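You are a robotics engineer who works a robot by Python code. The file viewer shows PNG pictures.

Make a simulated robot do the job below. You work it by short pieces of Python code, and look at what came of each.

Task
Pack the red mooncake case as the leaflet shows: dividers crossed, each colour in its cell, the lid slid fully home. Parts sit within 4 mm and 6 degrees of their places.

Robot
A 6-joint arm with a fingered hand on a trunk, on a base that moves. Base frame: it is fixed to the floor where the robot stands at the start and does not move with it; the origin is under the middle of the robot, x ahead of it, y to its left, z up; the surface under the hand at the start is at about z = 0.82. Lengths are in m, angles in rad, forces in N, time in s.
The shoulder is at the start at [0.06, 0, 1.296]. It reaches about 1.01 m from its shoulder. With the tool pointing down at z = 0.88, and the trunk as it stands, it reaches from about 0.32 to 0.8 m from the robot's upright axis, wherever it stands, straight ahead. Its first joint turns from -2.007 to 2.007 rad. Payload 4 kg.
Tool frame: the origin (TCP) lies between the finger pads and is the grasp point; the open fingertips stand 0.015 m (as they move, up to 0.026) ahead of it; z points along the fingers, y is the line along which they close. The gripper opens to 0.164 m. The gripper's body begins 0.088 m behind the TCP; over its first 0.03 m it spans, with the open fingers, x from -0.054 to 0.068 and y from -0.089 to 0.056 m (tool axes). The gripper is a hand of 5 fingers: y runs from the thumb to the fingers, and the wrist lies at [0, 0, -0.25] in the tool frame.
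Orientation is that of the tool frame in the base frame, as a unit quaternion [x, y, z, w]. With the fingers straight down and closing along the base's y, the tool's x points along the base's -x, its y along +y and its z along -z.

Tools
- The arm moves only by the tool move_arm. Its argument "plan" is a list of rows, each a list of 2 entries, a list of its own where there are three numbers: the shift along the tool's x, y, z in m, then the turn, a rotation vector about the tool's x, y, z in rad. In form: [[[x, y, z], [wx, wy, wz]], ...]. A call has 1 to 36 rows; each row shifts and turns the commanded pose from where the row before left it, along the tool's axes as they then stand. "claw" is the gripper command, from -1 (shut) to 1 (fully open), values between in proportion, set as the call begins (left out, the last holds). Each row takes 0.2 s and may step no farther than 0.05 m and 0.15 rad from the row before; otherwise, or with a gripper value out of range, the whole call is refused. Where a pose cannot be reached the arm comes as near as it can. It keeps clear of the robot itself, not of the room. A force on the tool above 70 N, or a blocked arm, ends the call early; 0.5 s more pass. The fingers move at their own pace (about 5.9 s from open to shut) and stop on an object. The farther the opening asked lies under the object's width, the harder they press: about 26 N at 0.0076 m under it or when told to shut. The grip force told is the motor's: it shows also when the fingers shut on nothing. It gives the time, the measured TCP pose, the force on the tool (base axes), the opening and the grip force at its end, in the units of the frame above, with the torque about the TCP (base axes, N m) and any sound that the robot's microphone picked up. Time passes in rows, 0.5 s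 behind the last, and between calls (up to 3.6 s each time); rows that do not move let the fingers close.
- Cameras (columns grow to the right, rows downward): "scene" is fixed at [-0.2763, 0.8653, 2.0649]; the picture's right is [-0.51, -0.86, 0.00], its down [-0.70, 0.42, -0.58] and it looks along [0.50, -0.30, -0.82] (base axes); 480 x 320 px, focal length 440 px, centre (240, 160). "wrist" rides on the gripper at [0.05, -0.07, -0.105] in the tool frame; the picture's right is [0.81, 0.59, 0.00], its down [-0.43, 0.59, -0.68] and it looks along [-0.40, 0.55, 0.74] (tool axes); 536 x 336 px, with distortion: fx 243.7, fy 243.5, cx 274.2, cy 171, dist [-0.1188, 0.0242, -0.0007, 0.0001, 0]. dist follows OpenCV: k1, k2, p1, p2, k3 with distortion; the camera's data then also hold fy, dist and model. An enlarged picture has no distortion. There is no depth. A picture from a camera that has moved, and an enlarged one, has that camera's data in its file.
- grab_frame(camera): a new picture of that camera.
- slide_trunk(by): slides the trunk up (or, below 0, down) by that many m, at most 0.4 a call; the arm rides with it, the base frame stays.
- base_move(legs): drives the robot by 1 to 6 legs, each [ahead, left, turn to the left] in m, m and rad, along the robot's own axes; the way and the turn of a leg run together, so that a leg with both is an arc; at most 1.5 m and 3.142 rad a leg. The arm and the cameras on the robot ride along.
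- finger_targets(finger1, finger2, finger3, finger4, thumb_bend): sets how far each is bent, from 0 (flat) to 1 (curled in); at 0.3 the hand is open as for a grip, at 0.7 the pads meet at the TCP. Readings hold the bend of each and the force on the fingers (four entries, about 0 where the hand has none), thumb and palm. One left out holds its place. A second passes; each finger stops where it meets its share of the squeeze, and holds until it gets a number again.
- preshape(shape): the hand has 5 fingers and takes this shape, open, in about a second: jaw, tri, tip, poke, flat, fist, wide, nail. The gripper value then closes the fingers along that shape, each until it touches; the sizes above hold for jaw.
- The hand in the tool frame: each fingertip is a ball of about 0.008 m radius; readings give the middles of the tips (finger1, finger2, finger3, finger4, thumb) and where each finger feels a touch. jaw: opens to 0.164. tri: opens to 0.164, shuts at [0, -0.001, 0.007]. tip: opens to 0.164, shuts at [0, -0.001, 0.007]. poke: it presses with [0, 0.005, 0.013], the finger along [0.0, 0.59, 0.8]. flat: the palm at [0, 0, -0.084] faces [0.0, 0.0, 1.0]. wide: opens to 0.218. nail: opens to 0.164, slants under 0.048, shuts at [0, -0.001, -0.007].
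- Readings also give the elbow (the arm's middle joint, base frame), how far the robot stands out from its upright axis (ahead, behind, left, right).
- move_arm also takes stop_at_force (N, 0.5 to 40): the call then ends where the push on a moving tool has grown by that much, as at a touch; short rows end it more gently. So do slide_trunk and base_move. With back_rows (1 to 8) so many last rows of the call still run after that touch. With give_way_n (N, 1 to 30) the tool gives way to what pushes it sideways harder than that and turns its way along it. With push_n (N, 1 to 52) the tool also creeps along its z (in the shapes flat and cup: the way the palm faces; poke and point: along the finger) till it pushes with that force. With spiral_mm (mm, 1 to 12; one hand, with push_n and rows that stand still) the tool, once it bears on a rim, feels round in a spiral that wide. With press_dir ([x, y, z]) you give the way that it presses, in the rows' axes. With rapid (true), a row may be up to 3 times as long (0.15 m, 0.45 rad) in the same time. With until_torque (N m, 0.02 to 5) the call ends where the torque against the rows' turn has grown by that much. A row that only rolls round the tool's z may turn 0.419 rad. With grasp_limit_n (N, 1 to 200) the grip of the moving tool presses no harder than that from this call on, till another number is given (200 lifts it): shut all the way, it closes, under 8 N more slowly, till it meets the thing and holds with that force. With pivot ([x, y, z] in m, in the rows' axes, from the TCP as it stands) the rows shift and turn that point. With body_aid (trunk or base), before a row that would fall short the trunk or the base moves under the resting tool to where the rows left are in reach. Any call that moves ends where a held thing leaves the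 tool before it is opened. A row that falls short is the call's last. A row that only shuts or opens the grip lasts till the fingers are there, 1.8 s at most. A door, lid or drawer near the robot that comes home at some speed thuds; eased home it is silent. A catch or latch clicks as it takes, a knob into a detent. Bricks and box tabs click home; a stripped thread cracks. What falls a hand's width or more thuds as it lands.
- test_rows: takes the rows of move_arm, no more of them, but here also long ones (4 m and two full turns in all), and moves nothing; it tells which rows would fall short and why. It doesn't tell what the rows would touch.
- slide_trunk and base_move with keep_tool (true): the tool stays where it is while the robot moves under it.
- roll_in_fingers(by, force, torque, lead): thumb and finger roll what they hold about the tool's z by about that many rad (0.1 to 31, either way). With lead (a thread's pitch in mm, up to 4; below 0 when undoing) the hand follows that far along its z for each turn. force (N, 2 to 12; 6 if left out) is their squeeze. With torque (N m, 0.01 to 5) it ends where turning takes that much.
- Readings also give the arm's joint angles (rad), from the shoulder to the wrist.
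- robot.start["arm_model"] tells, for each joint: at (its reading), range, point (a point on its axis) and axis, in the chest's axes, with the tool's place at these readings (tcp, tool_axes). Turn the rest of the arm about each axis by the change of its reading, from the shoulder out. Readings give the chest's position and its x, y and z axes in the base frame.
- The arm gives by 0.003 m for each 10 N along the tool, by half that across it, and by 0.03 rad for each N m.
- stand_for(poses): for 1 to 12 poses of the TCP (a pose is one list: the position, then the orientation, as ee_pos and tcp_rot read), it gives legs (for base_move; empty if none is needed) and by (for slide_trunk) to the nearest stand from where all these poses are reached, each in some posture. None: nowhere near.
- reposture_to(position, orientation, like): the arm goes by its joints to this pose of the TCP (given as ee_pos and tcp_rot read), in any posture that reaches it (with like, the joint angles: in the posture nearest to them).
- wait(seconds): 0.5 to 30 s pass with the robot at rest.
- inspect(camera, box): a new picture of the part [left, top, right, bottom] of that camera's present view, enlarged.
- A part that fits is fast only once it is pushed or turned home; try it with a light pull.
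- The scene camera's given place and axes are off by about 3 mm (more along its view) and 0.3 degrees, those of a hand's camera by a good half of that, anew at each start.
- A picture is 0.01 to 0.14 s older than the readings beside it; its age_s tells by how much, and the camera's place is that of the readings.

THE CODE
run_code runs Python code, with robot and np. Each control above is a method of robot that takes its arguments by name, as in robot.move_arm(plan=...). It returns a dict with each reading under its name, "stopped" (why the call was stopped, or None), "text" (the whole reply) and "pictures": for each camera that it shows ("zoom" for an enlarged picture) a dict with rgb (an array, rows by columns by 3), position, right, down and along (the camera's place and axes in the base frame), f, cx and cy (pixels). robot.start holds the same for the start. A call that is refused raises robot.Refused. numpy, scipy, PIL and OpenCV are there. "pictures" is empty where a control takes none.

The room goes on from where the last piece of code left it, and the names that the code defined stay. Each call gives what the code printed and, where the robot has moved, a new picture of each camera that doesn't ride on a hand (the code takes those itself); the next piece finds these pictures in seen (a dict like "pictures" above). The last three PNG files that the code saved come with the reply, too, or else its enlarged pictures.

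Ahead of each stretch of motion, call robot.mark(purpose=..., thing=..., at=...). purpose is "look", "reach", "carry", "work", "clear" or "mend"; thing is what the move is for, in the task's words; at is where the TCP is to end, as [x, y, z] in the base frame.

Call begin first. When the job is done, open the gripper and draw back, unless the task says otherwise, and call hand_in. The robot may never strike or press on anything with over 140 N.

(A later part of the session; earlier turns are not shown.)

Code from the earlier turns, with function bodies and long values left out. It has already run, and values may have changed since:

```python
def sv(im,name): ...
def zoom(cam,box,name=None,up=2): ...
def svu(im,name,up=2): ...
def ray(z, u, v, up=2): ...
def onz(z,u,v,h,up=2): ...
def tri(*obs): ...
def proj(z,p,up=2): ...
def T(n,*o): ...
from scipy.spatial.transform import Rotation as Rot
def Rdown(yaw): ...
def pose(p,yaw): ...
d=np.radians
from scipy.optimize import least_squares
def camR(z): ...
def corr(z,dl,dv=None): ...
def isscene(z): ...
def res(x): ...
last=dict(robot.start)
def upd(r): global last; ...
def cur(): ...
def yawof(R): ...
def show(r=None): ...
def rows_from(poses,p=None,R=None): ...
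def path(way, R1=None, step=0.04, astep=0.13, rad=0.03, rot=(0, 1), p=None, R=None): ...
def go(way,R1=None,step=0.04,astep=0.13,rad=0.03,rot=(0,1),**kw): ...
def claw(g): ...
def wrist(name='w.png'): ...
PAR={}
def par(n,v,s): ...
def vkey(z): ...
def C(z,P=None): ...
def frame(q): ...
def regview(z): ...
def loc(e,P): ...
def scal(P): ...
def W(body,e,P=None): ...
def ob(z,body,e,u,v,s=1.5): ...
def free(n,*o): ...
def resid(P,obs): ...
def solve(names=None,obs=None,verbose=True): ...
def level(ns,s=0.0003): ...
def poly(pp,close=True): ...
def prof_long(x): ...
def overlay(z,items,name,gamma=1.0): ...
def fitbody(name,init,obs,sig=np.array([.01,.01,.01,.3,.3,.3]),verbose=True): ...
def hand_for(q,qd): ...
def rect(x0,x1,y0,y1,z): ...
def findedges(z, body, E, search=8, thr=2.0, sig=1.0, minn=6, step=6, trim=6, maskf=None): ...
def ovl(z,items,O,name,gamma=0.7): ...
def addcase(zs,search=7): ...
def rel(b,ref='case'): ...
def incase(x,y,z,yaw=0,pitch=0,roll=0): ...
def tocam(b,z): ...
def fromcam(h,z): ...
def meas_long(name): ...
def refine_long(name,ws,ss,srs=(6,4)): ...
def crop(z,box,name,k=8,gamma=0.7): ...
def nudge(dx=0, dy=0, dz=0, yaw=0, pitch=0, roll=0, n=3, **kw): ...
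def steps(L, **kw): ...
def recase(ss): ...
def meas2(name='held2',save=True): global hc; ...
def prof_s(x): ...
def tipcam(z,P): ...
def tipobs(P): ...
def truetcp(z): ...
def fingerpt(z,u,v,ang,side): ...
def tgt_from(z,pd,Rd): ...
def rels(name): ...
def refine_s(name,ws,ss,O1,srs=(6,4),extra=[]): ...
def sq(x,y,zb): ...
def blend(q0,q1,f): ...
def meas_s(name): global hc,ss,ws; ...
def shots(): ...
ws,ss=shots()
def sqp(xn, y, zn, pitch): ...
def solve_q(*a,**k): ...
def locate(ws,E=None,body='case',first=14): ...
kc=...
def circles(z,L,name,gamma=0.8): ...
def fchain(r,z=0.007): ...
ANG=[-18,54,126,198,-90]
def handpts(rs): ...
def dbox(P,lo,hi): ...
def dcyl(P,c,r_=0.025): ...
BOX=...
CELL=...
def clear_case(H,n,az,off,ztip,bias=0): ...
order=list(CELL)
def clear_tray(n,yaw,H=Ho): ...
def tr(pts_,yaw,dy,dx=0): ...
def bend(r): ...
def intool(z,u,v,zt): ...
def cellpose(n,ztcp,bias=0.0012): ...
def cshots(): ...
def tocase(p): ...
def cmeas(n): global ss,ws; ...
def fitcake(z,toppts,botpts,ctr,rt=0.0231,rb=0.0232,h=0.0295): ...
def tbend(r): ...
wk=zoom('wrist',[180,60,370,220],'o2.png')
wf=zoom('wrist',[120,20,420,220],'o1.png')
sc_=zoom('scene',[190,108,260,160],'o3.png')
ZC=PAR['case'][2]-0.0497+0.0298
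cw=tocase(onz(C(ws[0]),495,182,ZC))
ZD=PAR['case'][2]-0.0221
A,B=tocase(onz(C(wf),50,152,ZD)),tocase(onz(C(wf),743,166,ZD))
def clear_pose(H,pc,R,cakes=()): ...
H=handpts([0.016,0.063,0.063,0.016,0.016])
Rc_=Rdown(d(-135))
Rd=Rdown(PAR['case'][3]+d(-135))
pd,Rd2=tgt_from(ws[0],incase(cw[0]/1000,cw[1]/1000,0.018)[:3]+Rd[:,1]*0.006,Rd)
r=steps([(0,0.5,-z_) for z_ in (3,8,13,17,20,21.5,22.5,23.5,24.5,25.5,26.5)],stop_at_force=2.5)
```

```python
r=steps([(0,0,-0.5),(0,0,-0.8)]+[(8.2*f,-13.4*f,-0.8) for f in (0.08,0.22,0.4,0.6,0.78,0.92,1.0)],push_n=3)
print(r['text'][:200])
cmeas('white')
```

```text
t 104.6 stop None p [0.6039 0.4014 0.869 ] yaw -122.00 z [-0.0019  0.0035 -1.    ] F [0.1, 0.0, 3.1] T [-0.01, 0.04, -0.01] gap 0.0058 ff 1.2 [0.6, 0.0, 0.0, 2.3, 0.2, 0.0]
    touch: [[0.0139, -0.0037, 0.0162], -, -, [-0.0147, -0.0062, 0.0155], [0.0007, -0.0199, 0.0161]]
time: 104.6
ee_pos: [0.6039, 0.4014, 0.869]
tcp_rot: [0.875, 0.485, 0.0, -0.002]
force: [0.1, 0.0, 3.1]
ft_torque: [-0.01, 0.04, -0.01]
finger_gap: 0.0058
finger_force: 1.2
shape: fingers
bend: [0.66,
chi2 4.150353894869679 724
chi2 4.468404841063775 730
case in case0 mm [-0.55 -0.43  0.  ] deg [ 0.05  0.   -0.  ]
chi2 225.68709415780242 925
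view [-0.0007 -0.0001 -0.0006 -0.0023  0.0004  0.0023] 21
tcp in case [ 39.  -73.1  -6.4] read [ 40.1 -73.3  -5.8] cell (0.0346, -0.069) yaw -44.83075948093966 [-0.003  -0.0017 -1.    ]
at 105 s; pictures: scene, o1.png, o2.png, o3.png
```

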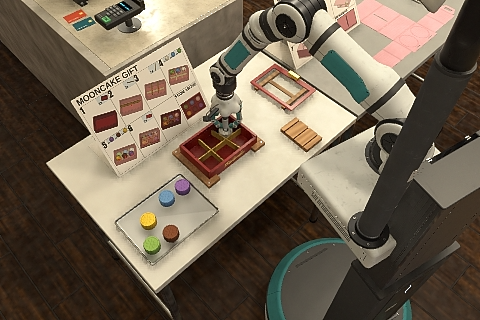

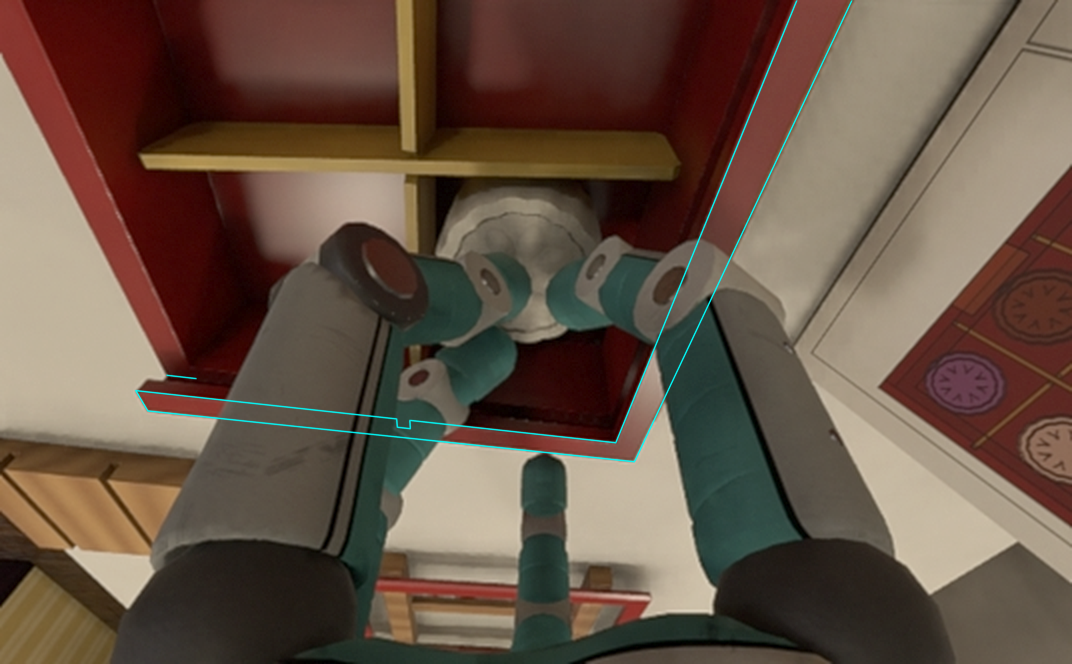

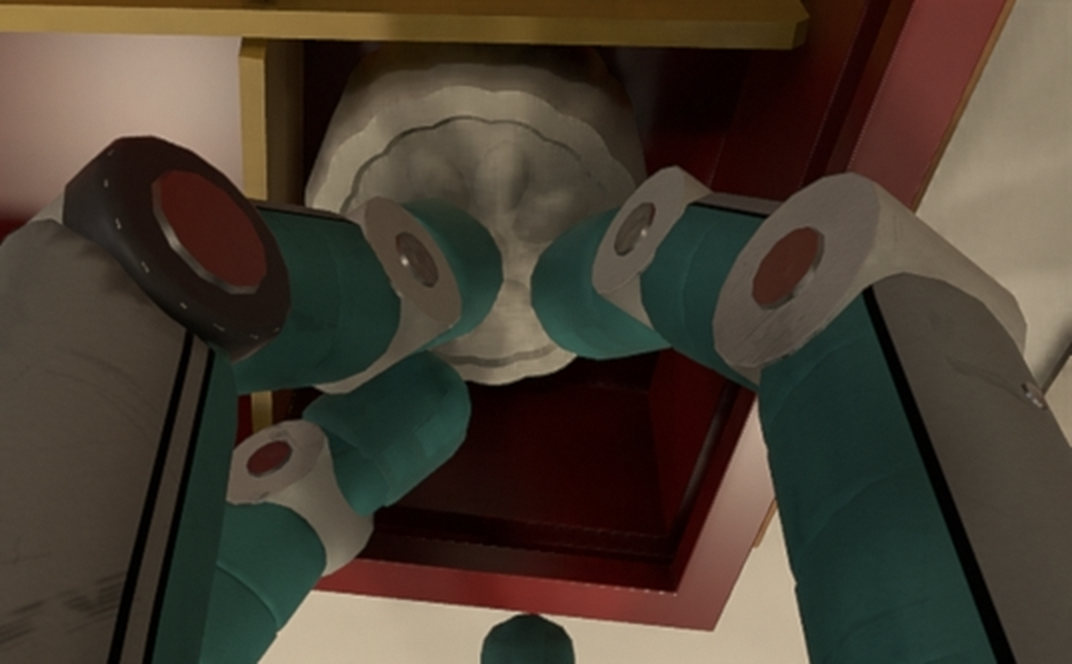

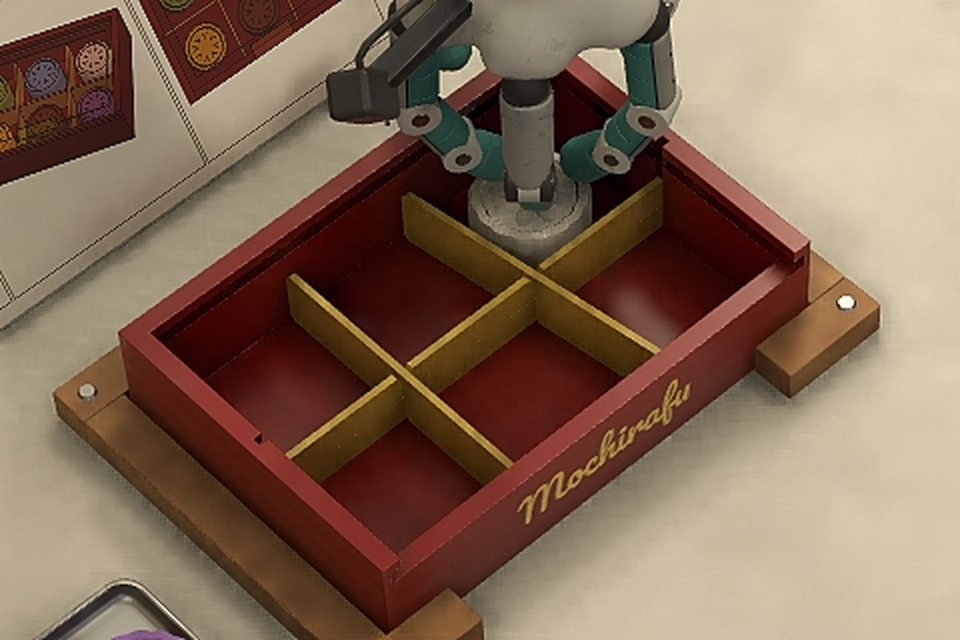

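```python
z=ws[0]
def fitcake2(obs,c0,rt=0.0231):
    def f(x):
        n=np.array([x[3],x[4],1.]); n/=np.linalg.norm(n); out=[]
        for z,P_ in obs:
            c=C(z)
            for u,v in P_:
                o,dr=ray(c,u,v); q=o+dr*((x[:3]-o)@n)/(dr@n); out.append((np.linalg.norm(q-x[:3])-rt)/0.0003)
        return out+list(x[3:]/0.3)+[(x[2]-c0[2])/0.005]
    s=least_squares(f,np.r_[c0,0,0],x_scale=[.001]*3+[.05]*2); x=s.x
    print('top',tocase(x[:3]),'n',frame(PAR['case'])[1].T@np.r_[x[3:],1],s.cost)
fitcake2([(z,[(312,205),(335,160),(372,122),(420,97),(475,85),(540,98),(590,135),(625,178),(570,360),(500,385),(530,378)])],incase(0.03,-0.06,-0.02)[:3])
sz=zoom('scene',[212,115,242,140],'o3.png')
print(last['fingertips'])
```

```text
top [ 30.  -60.8 -22.8] n [0.0702 0.0682 1.    ] 2.7038648788614834
[[0.0149, -0.004, 0.0061], [0.0374, 0.0508, 0.0057], [-0.0391, 0.0552, 0.0071], [-0.017, -0.0045, 0.0067], [-0.0006, -0.019, 0.0061]]
at 105 s; pictures: o3.png
```

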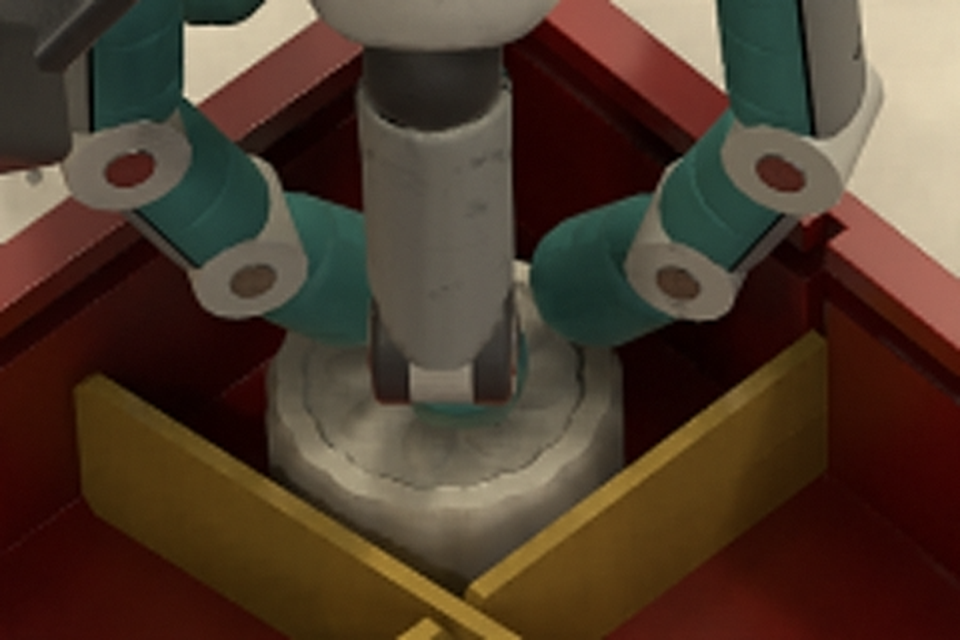

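```python
o_=[(z,[(312,205),(335,160),(372,122),(420,97),(475,85),(540,98),(590,135),(625,178),(570,360),(500,385),(530,378)]),(sz,[(282,400),(312,462),(380,497),(440,507),(520,492),(583,445),(608,385)])]
fitcake2(o_,incase(0.03,-0.06,-0.02)[:3])
```

```text
top [ 30.1 -60.1 -21.5] n [0.0415 0.027  1.    ] 7.123783367543934
at 105 s; pictures: none, as the robot has not moved
```

```python
r=steps([(0,0,2.5),(-1.5,2.5,4.5),(-4.5,7,4.5),(-7.5,11.5,3.5),(-8.2,12.5,1.2)])
r=steps([(0,0,-1.2),(0,0,-2.0),(0,0,-2.2),(0,0,-2.2)]+[(4.5*f,-8.9*f,-2.2) for f in (0.1,0.3,0.55,0.8,1.0,1.08)],push_n=7)
cmeas('white'); sz=zoom('scene',[212,115,242,140],'o3.png')
```

```text
t 105.3 stop stopped in row 2: the held thing left the tool; the commanded pose is now the measured one p [0.6018 0.4021 0.8742] yaw -122.00 z [ 0.0008  0.0027 -1.    ] F [-0.1, -0.1, 0.2] T [0.03, -0.02, 0.02] gap 0.0076 ff 0.0 [0.0, 0.1, 0.0, 0.1, 0.0, 0.1]
t 107.8 stop None p [0.6095 0.3954 0.8689] yaw -122.10 z [-0.001   0.0018 -1.    ] F [-1.0, 2.3, 7.1] T [-0.01, 0.07, -0.09] gap 0.0061 ff 5.1 [1.2, 0.1, 0.1, 5.1, 4.0, 0.1]
    touch: [[0.0144, -0.0029, 0.0165], -, -, [-0.0361, -0.0045, -0.007], [-0.0006, -0.0233, 0.0161]]
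chi2 3.857224926961858 727
chi2 3.9601033715080183 733
case in case0 mm [-0.55 -0.44  0.  ] deg [ 0.04  0.   -0.  ]
chi2 97.82660575113903 835
view [-0.0014  0.      0.0002 -0.0004  0.0003  0.0013] 21
tcp in case [ 42.9 -79.   -5.5] read [ 44.2 -80.4  -5.9] cell (0.0346, -0.069) yaw -45.190238221891235 [-0.0031  0.0012 -1.    ]
at 108 s; pictures: scene, o1.png, o2.png, o3.png
```

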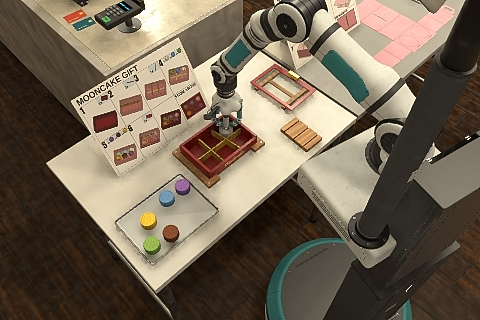

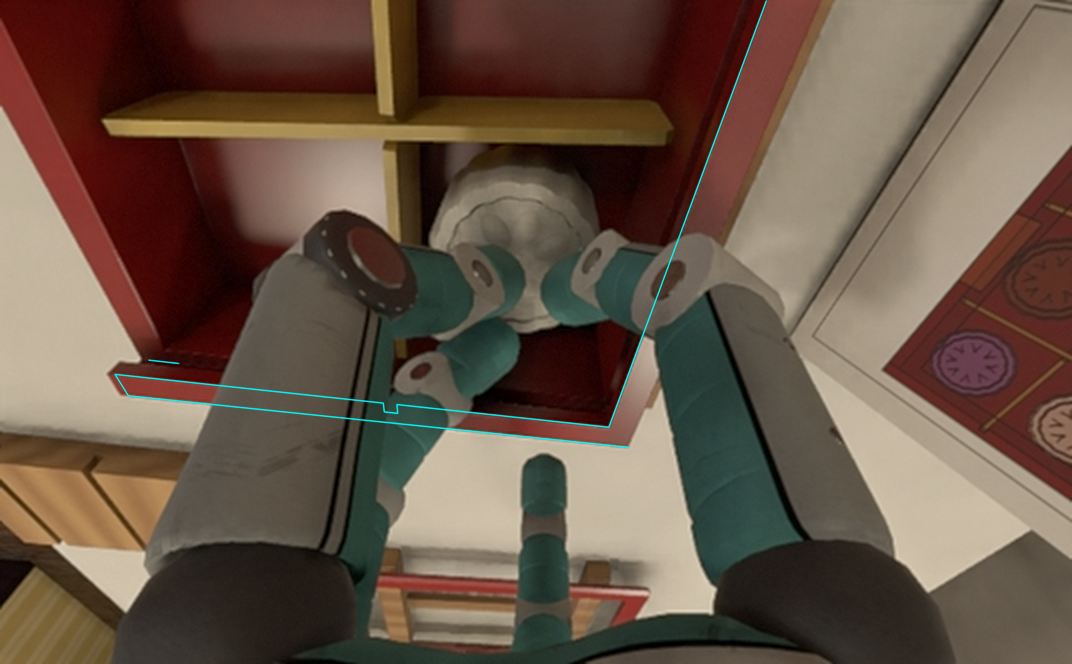

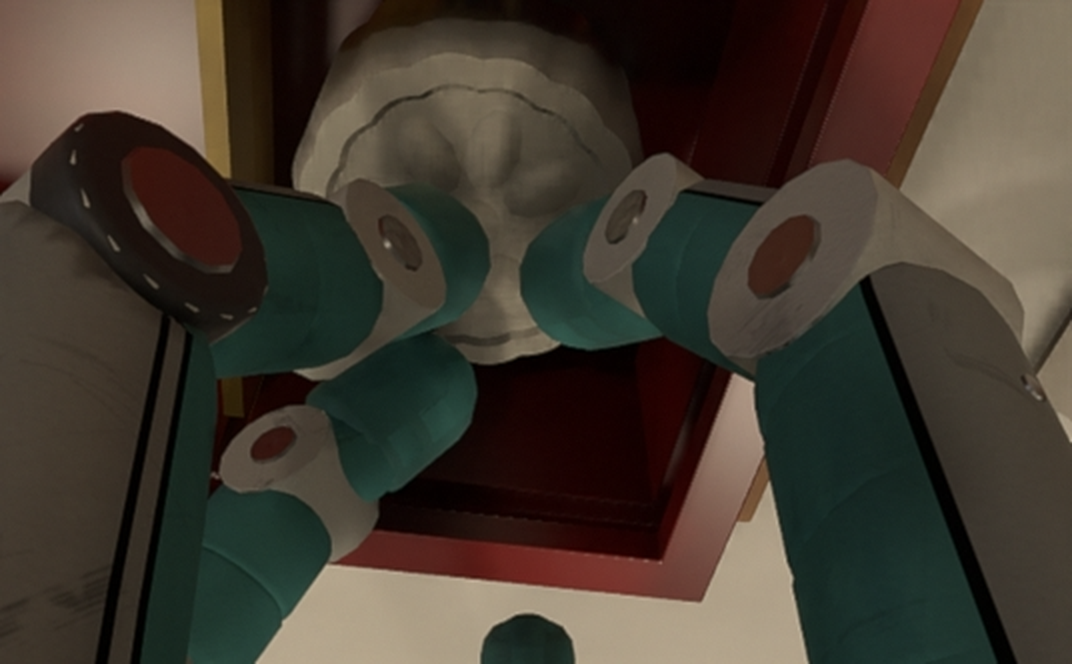

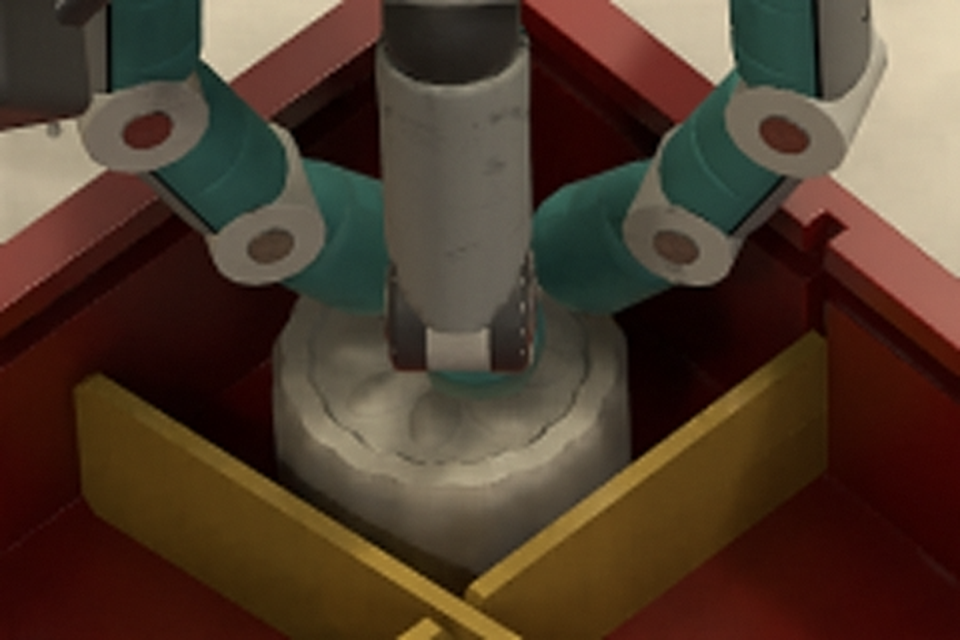

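```python
z=ws[0]
o_=[(z,[(300,180),(320,135),(358,92),(405,66),(455,53),(525,66),(580,102),(612,140),(560,345),(495,363)]),(sz,[(286,380),(316,440),(385,476),(445,485),(525,468),(588,422),(612,360)])]
fitcake2(o_,incase(0.03,-0.06,-0.0215)[:3])
```

```text
top [ 32.4 -62.4 -20.7] n [0.0119 0.0108 1.    ] 6.9510104656335185
at 108 s; pictures: none, as the robot has not moved
```

```python
pd,Rd2=tgt_from(ws[0],incase(0.0345,-0.064,-0.0040)[:3],Rd)
r=steps([(-0.5,1,2.5),(-1.5,2.5,4.5)])
p,R=cur()
r=go([np.r_[pd[:2],p[2]],pd],Rd2,step=0.006,rad=0.003)
cmeas('white'); sz=zoom('scene',[212,115,242,140],'o3.png')
```

```text
t 108.8 stop stopped in row 2: the held thing left the tool; the commanded pose is now the measured one p [0.607  0.3966 0.8717] yaw -122.10 z [-0.0027  0.0008 -1.    ] F [0.1, 0.6, 0.6] T [-0.01, -0.02, 0.02] gap 0.0052 ff 0.0 [0.1, 0.0, 0.1, 0.1, 0.0, 0.0]
4 rows t 110.0 stop None p [0.5974 0.4079 0.8715] yaw -122.10 z [-0.0027  0.0008 -1.    ] F [0.3, 0.0, 0.1] T [0.04, 0.0, 0.01] gap 0.0066 ff 0.2 [0.3, 0.0, 0.0, 0.1, 0.0, 0.0]
chi2 3.901862966845373 692
chi2 4.7688696648063775 707
case in case0 mm [-0.54 -0.98  0.  ] deg [-0.01  0.   -0.  ]
chi2 45.61637480936958 951
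view [-0.0005 -0.0005 -0.0007  0.      0.0006 -0.    ] 21
tcp in case [ 34.3 -64.3  -5.6] read [ 35.2 -64.9  -3.3] cell (0.0346, -0.069) yaw -45.183053647846776 [-0.0027 -0.0004 -1.    ]
at 110 s; pictures: scene, o1.png, o2.png, o3.png
```

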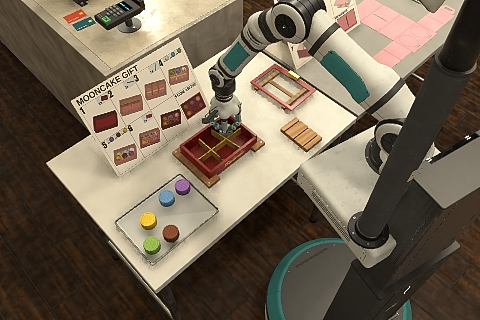

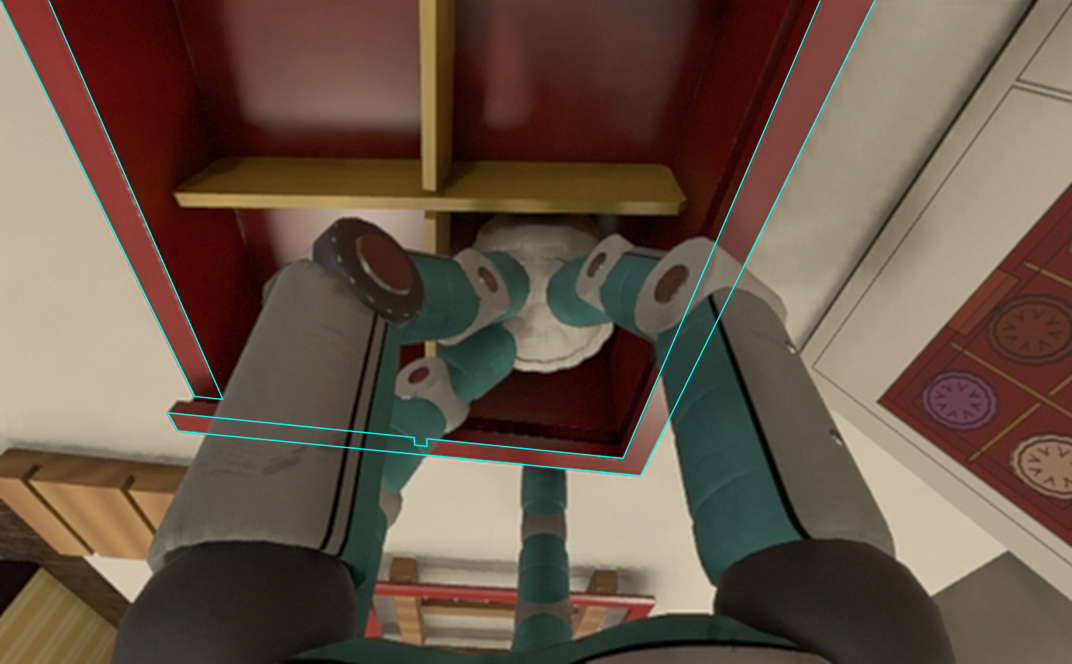

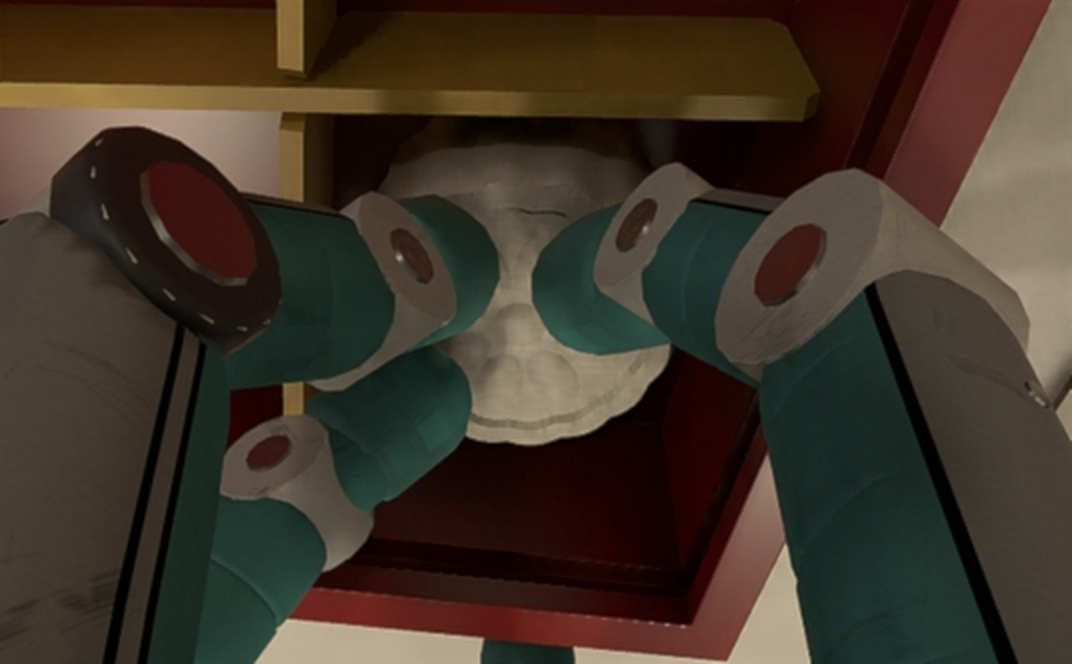

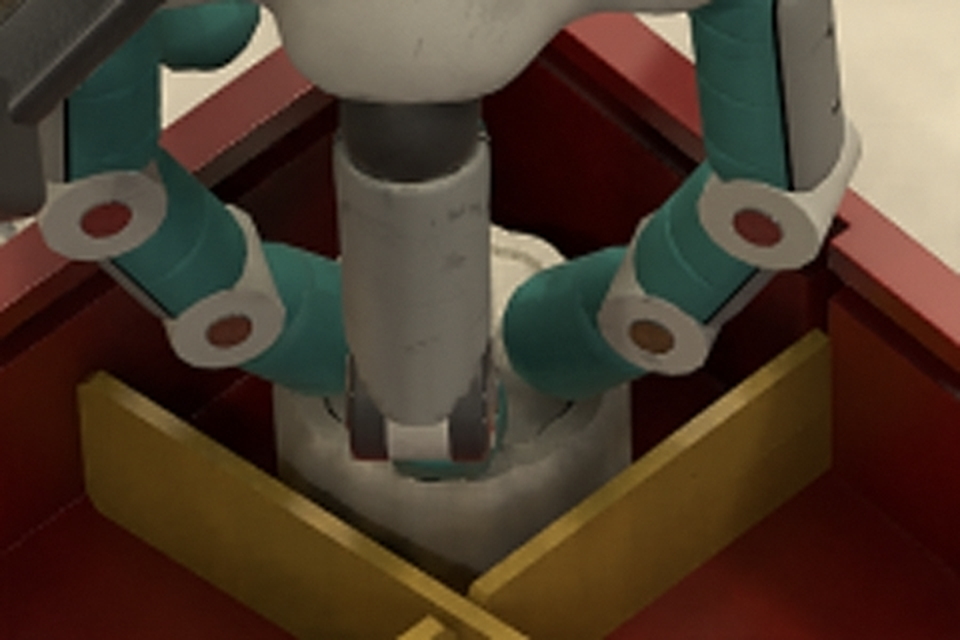

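```python
ZC=PAR['case'][2]-0.0212
cw=tocase(onz(C(ws[0]),516,322,ZC)); dv=np.array(CELL['white'])*1000-cw[:2]; print(cw,dv)
r=steps([(0,0,-1.0),(0,0,-1.8),(0,0,-2.0)]+[(dv[0]*f,dv[1]*f,-2.0) for f in (0.1,0.3,0.55,0.8,1.05,1.25)],push_n=7)
cmeas('white'); sz=zoom('scene',[212,115,242,140],'o3.png')
```

```text
[ 32.5 -62.1 -21.2] [ 2.1 -6.9]
t 112.3 stop None p [0.6012 0.4014 0.8683] yaw -122.10 z [ 0.  0. -1.] F [-0.1, 2.2, 8.5] T [0.07, 0.18, -0.05] gap 0.0065 ff 3.8 [0.0, 0.1, 0.0, 2.8, 4.8, 0.1]
    touch: [-, -, -, [-0.0138, -0.0032, 0.0158], [0.0002, -0.0222, 0.0159]]
chi2 4.248008965391378 710
chi2 4.323209282830083 718
case in case0 mm [-0.54 -0.98  0.  ] deg [-0.01  0.   -0.  ]
chi2 45.063014824859316 939
view [-0.0004 -0.0004 -0.0004 -0.0009 -0.001  -0.0009] 21
tcp in case [ 37.3 -72.4  -6.9] read [ 37.5 -72.1  -6.5] cell (0.0346, -0.069) yaw -45.07755743373397 [-0.0016  0.0009 -1.    ]
at 112 s; pictures: scene, o1.png, o2.png, o3.png
```

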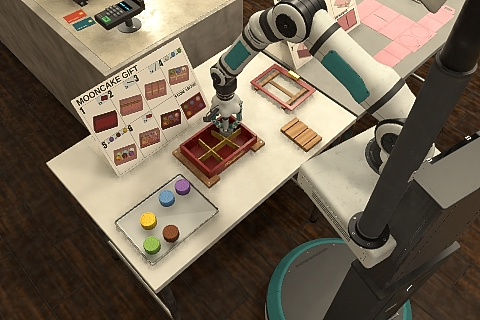

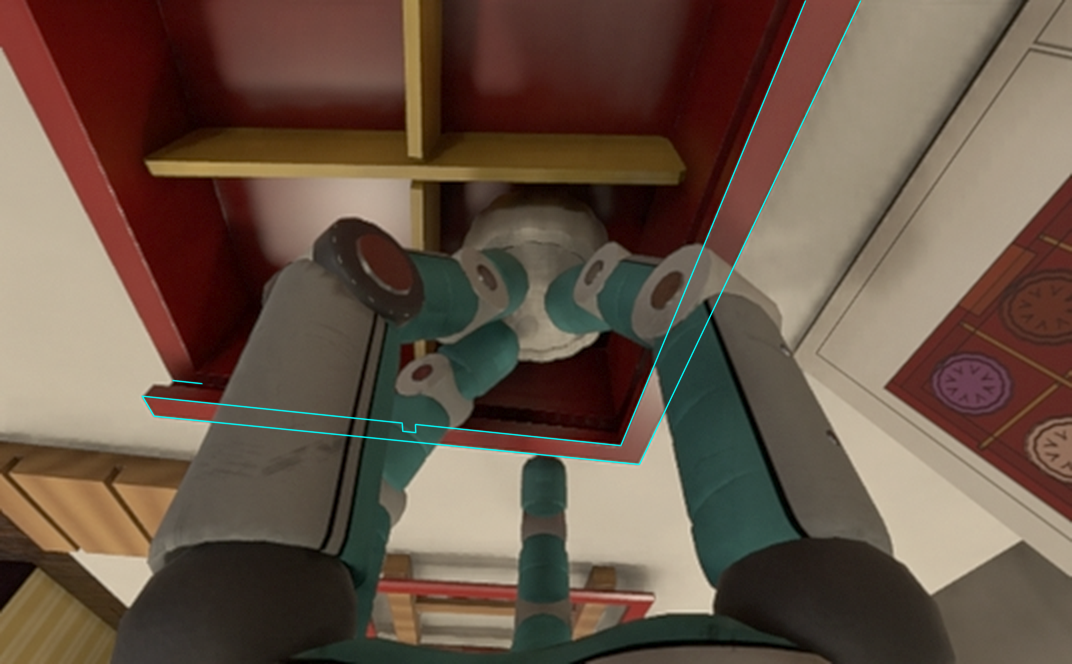

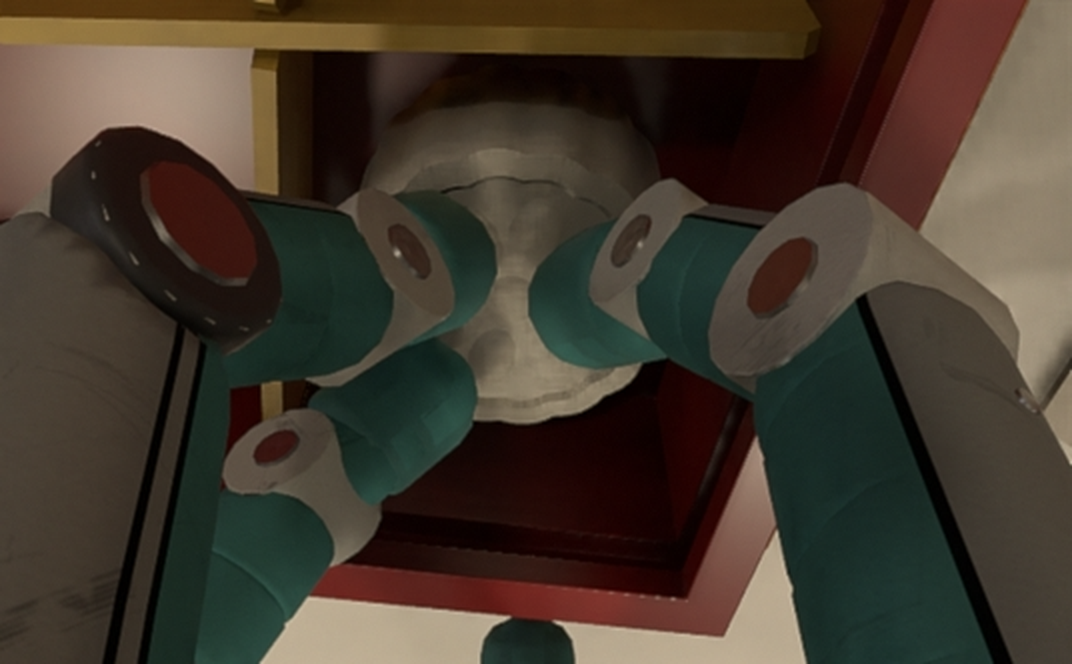

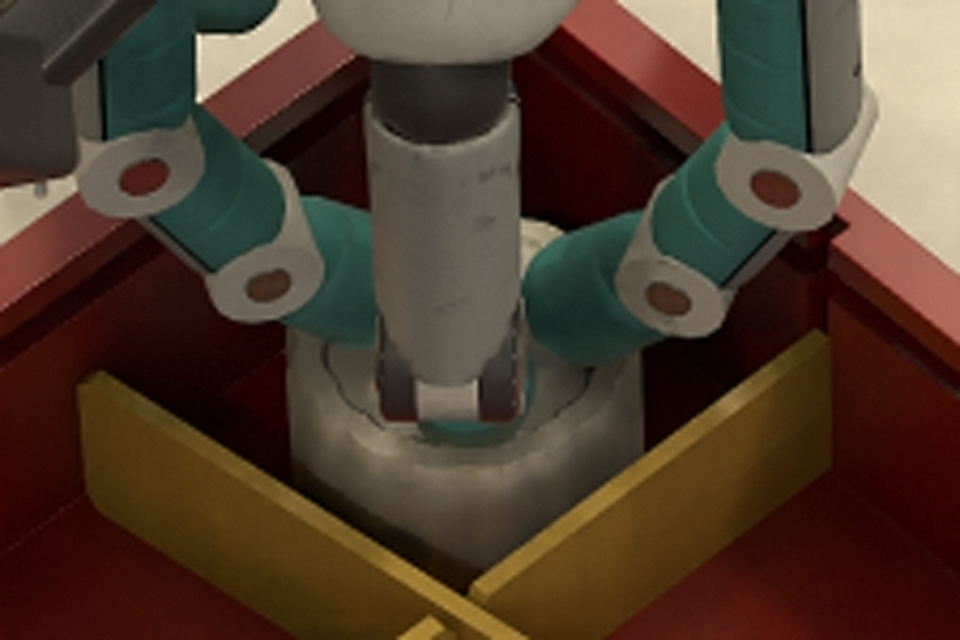

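```python
z=ws[0]
print(tocase(onz(C(z),509,296,ZC)))
fitcake2([(z,[(410,180),(440,162),(490,149),(560,155),(600,185),(635,378),(600,403),(540,421),(490,420)]),(sz,[(300,375),(335,432),(400,462),(470,468),(545,447),(605,398),(545,222)])],incase(0.03,-0.06,-0.0215)[:3])
```

```text
[ 33.8 -64.9 -21.2]
top [ 34.5 -66.1 -21.9] n [-0.0302  0.0047  1.    ] 17.392006277884857
at 112 s; pictures: none, as the robot has not moved
```

```python
r=steps([(0.3*f,-4.6*f,0) for f in (0.15,0.4,0.7,0.9,1.0)],push_n=8)
cmeas('white'); sz=zoom('scene',[212,115,242,140],'o3.png')
```

```text
t 113.7 stop None p [0.6034 0.3945 0.8691] yaw -122.26 z [ 0.0027 -0.0008 -1.    ] F [-0.8, -0.3, 6.0] T [0.04, 0.06, -0.05] gap 0.0077 ff 2.9 [1.8, 0.1, 0.1, 3.9, 1.0, 0.1]
    touch: [[0.0136, -0.0064, 0.0146], -, -, [-0.012, -0.0014, 0.015], [0.0005, -0.0222, 0.0148]]
chi2 4.107052504376398 724
chi2 4.212613741356607 732
case in case0 mm [-0.54 -0.98  0.  ] deg [-0.01  0.   -0.  ]
chi2 53.921514679555955 965
view [-0.001  -0.0002 -0.0001 -0.0007  0.0007 -0.0012] 22
tcp in case [ 37.6 -78.3  -7.3] read [ 38.1 -79.3  -5.7] cell (0.0346, -0.069) yaw -45.094400334466314 [-0.0002 -0.0001 -1.    ]
at 114 s; pictures: scene, o1.png, o2.png, o3.png
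```

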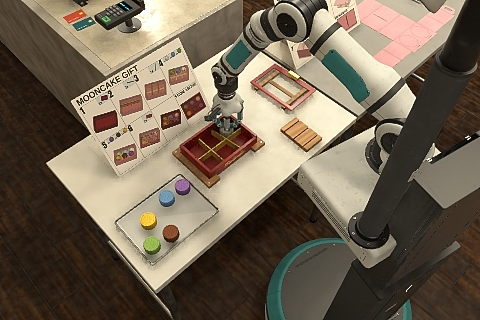

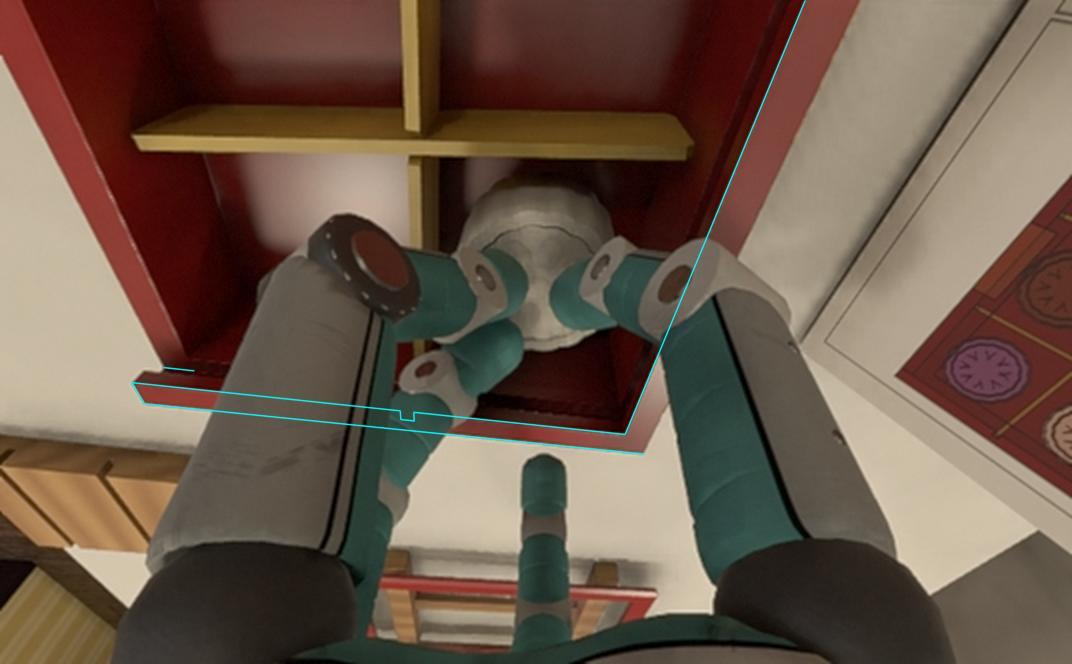

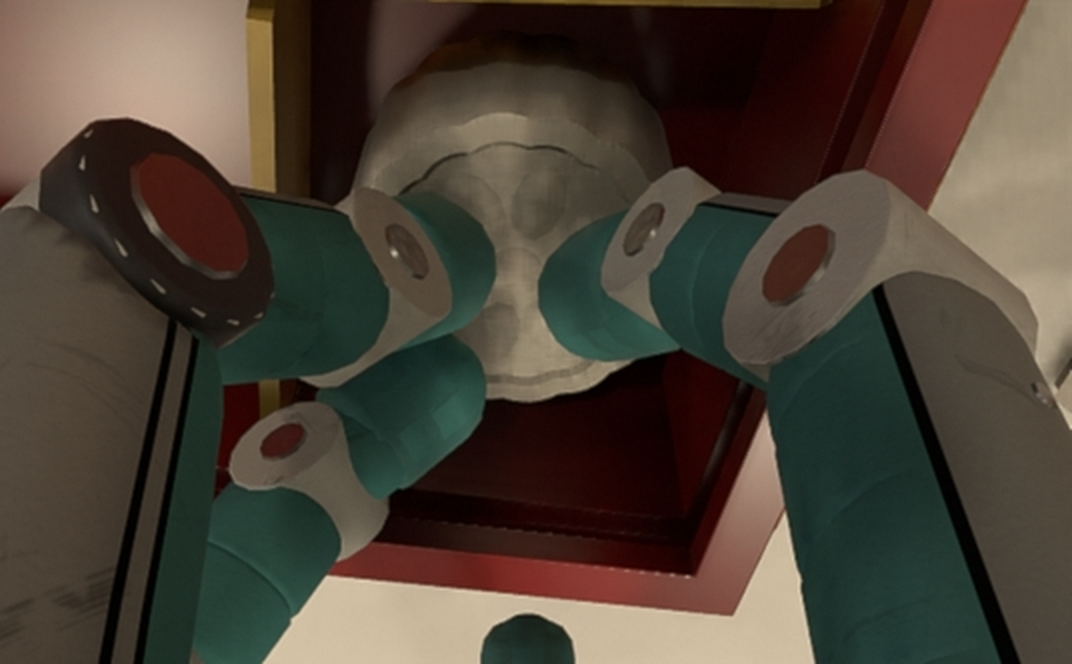

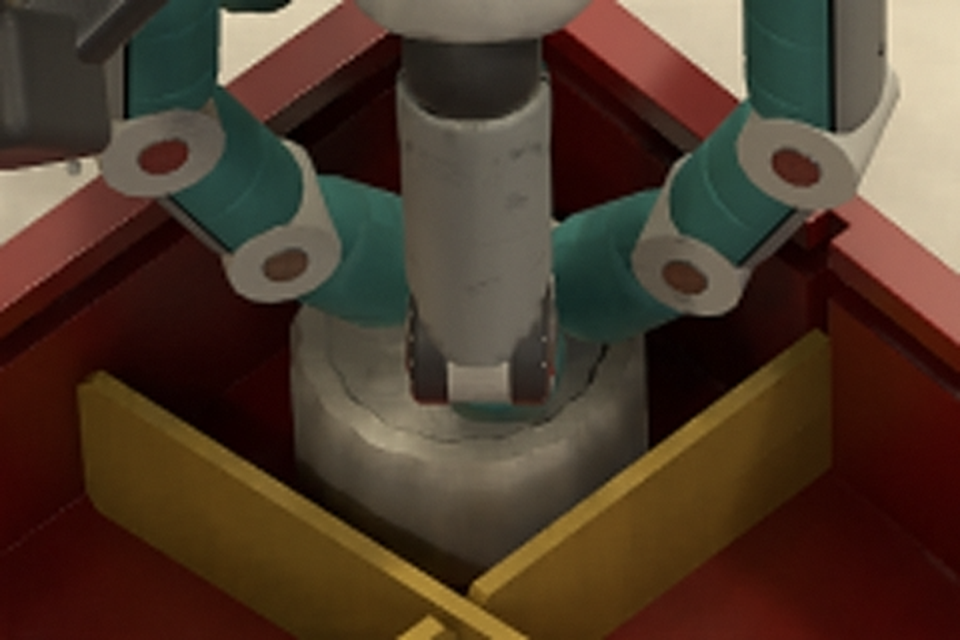

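```python
z=ws[0]
print(tocase(onz(C(z),514,267,ZC)))
fitcake2([(z,[(385,168),(420,140),(450,127),(500,113),(570,125),(610,150),(622,368),(590,388),(535,402),(495,399)]),(sz,[(306,365),(340,420),(405,452),(475,460),(550,438),(612,388),(632,340)])],incase(0.03,-0.06,-0.0215)[:3])
circles(z,[(incase(*CELL['white'],-0.0212)[:3],0.0231)],'o1.png');circles(sz,[(incase(*CELL['white'],-0.0212)[:3],0.0231)],'o2.png')
```

```text
[ 34.1 -65.8 -21.2]
top [ 34.3 -67.  -21.1] n [-0.0043 -0.0032  1.    ] 7.148926521666433
at 114 s; pictures: o1.png, o2.png
```

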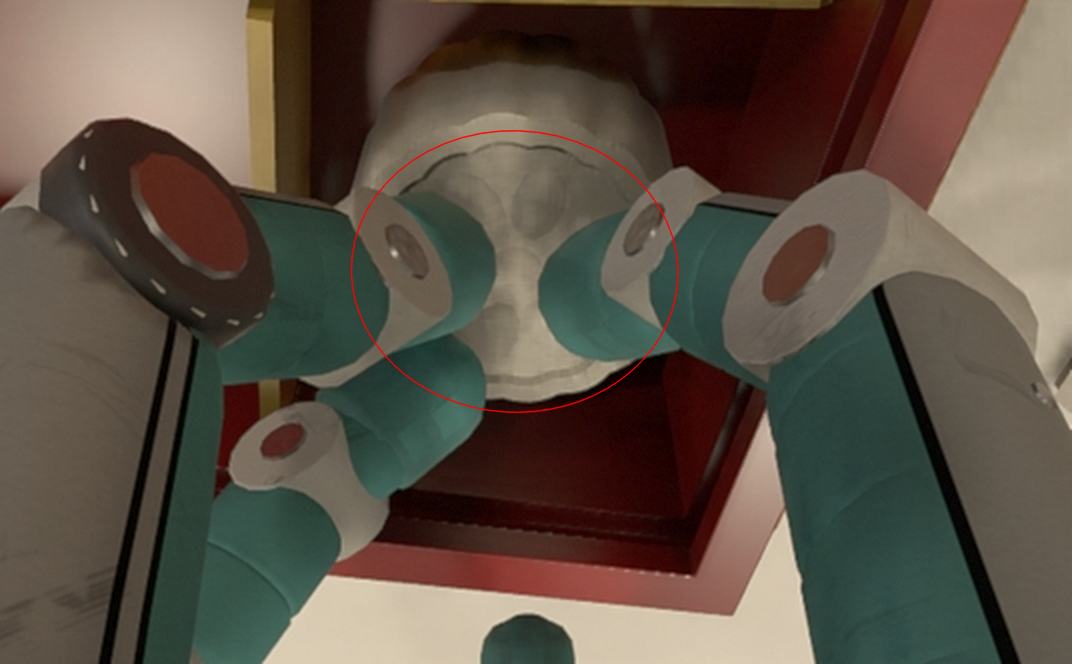

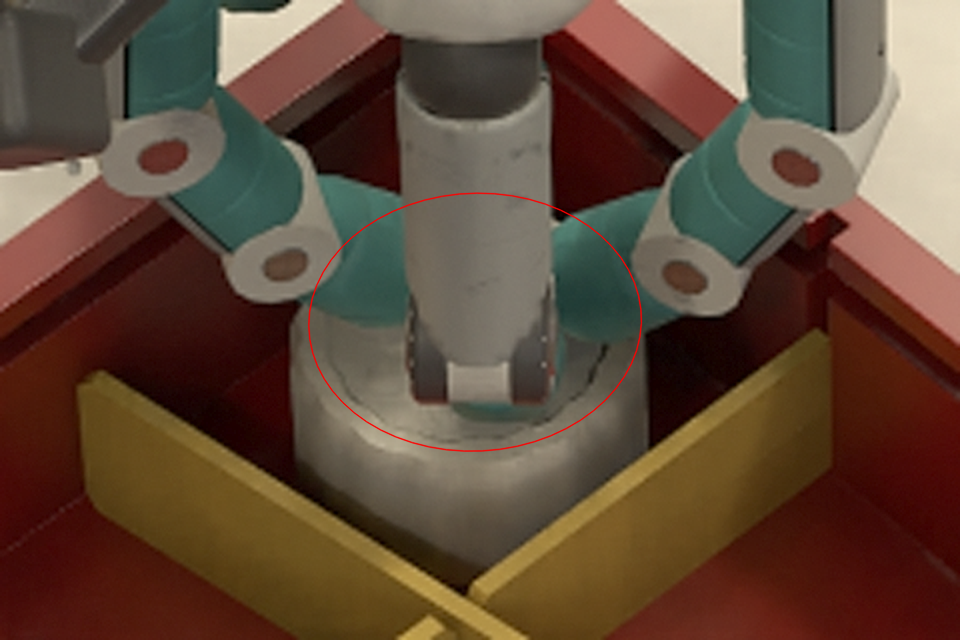

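```python
ZT=0.8495
CK={n:onz(C(z_),u,v,ZT-0.0005)+[0,0,0.0005] for n,(z_,u,v) in kc.items()}
def handpts(rs):
    out=[]
    for k,(a,r_) in enumerate(zip(ANG,rs)):
        P=fchain(r_); e=np.array([np.cos(d(a)),np.sin(d(a))])
        for i,(ra,rb) in enumerate(((0.011,0.0105),(0.0105,0.0085),(0.0085,0.0085))):
            for f in np.linspace(0,1,12):
                q=P[i]*(1-f)+P[i+1]*f; out.append([*(q[0]*e),q[1],ra*(1-f)+rb*f,k])
    return np.array(out)
print('check vs felt knuckle touch',clear_pose(handpts([0.016,0.063,0.066,0.016,0.02]),[0.0429,-0.079,-0.0055],Rdown(d(-135))))
def peaks(n,H):
    cl=[(y,clear_tray(n,y,H)*1000) for y in range(-220,131,2)]
    return [(cl[i][0],round(float(cl[i][1]),1)) for i in range(1,len(cl)-1) if cl[i][1]>=cl[i-1][1] and cl[i][1]>cl[i+1][1] and cl[i][1]>1]
print('blue',peaks('blue',handpts([0.037,0.056,0.037,0.037,0.038])))
print('green',peaks('green',handpts([0.037,0.063,0.037,0.037,0.063])))
print('brown',peaks('brown',handpts([0.037,0.038,0.037,0.037,0.06])))
# blue: finger 2 to the wall
H=handpts([0.033,0.056,0.033,0.033,0.038])
for dy in (-8,0,8):
    print('blue',dy,[(z_,clear_pose(H,[.0346,0,z_/1000],Rdown(d(-126+dy)),['white']).tolist()) for z_ in (-5,-6.5)])
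# green: finger 1 into the corner, tilt al about the cake centre, bias along the diagonal
def cornerpose(n,k,al,bias,z_):
    ca=np.arctan2(np.sign(CELL[n][1]),np.sign(CELL[n][0])); e=np.array([np.cos(ca),np.sin(ca),0])
    R=Rot.from_rotvec(d(al)*np.array([e[1],-e[0],0])).as_matrix()@Rdown(ca-np.pi+d(ANG[k]))
    return np.r_[CELL[n],z_]-e*bias,R
H=handpts([0.0325,0.063,0.0325,0.0325,0.063])
for al in (0,4,8,12):
    for bias in (0,0.002,0.004):
        zs=[z_ for z_ in np.arange(-0.012,0.02,0.0005) if clear_pose(H,*cornerpose('green',0,al,bias,z_),['white','blue']).min()>0.3]
        print(al,bias,round(zs[0]*1000,1),clear_pose(H,*cornerpose('green',0,al,bias,zs[0]),['white','blue']))
```

```text
check vs felt knuckle touch [ 2.1 20.2 24.7  0.5 19. ]
blue [(-168, 3.8), (-98, 4.4), (-26, 4.4), (46, 4.2), (118, 4.4)]
green [(-174, 6.0), (-102, 6.0), (-32, 5.9), (42, 6.0), (112, 5.9)]
brown [(-202, 19.3), (-132, 20.6), (-60, 20.8), (12, 20.8), (80, 18.7)]
blue -8 [(-5, [2.0, 5.2, 1.5, 2.2, 3.0]), (-6.5, [0.6, 5.2, 0.0, 0.8, 1.7])]
blue 0 [(-5, [1.6, 5.7, 1.6, 3.3, 1.8]), (-6.5, [0.1, 5.7, 0.1, 2.1, 0.3])]
blue 8 [(-5, [1.5, 5.2, 2.0, 5.1, 1.5]), (-6.5, [0.0, 5.2, 0.6, 4.1, 0.0])]
0 0 8.5 [ 0.7  5.9 15.  15.   5.7]
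0 0.002 6.0 [ 0.4  4.4 12.5 12.5  4.2]
0 0.004 4.0 [ 0.4  3.  10.5 10.5  2.8]
4 0 6.0 [ 0.5  6.1 10.7 10.7  6. ]
4 0.002 3.5 [0.5 4.7 8.2 8.2 4.5]
4 0.004 1.0 [0.4 3.3 5.7 5.7 3.1]
8 0 3.5 [0.5 6.4 6.5 6.5 6.2]
8 0.002 0.5 [0.4 5.  3.4 3.4 4.8]
8 0.004 -2.0 [0.5 3.6 0.9 0.9 3.4]
12 0 0.5 [0.4 6.6 1.9 2.  6.4]
12 0.002 -0.5 [1.3 5.1 0.7 0.7 4.9]
12 0.004 -0.5 [2.5 3.7 0.7 0.7 3.5]
at 114 s; pictures: none, as the robot has not moved
```

```python
p,R=cur()
robot.mark(purpose='clear',thing='white mooncake',at=[float(p[0]),float(p[1]),0.91])
r=steps([(0,0,3),(0,0.5,10),(0,2,22),(0,4,34),(0,6,42)])
if r['stopped']:
    print('resume'); r=go([p+[-0.002,0.006,0.042]],R,step=0.012)
assert cur()[0][2]>0.905
def tbend(r): return float(np.interp(r,[0.008,0.0202,0.0245,0.0347,0.0415,0.097],[0.70,0.643,0.62,0.579,0.548,0.3]))
def fset(rs): 
    kw={k:(tbend(v) if k=='thumb_bend' else bend(v)) for k,v in zip(('finger1','finger2','finger3','finger4','thumb_bend'),rs) if v is not None}
    return upd(robot.finger_targets(**kw))
robot.mark(purpose='reach',thing='blue mooncake',at=list(map(float,CK['blue'])))
fset([0.037,0.056,0.037,0.037,0.038])
r=go([np.r_[CK['blue'][:2],0.915],np.r_[CK['blue'][:2],0.878]],Rdown(d(-98)),step=0.035); print(r['fingertips'])
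def pickview(n):
    global wk
    wk=zoom('wrist',[170,20,380,200]); regview(wk)
    circles(wk,[x for m in order[order.index(n):] for x in ((CK[m],0.0231),(CK[m],0.002),(CK[m]-[0,0,0.0285],0.0232))],'o1.png')
pickview('blue'); sc_=zoom('scene',[195,105,275,158]); circles(sc_,[(incase(*CELL['white'],-0.0212)[:3],0.0231)],'o2.png')
```

```text
t 114.7 stop stopped in row 4: the held thing left the tool; the commanded pose is now the measured one p [0.6026 0.3989 0.8914] yaw -122.26 z [ 0.0037 -0.0025 -1.    ] F [0.7, 0.1, -0.3] T [0.01, -0.03, -0.01] gap 0.0058 ff 0.0 [0.0, 0.0, 0.0, 0.1, 0.0, 0.0]
resume
2 rows t 115.5 stop None p [0.603  0.4    0.9111] yaw -122.26 z [ 0.0037 -0.0025 -1.    ] F [0.4, 0.3, 0.0] T [0.01, -0.04, 0.01] gap 0.0064 ff 0.0 [0.1, 0.0, 0.0, 0.1, 0.0, 0.1]
13 rows t 119.7 stop None p [0.4529 0.7095 0.8805] yaw -98.19 z [-0.0015 -0.0013 -1.    ] F [-0.2, 0.1, -0.3] T [-0.01, 0.01, -0.01] gap 0.0292 ff 0.1 [0.0, 0.0, 0.0, 0.0, 0.0, 0.0]
[[0.0377, -0.0125, 0.0063], [0.0342, 0.0465, 0.0062], [-0.0232, 0.0315, 0.0071], [-0.0361, -0.0117, 0.0077], [0.0002, -0.0359, 0.0073]]
at 120 s; pictures: scene, o1.png, o2.png
```

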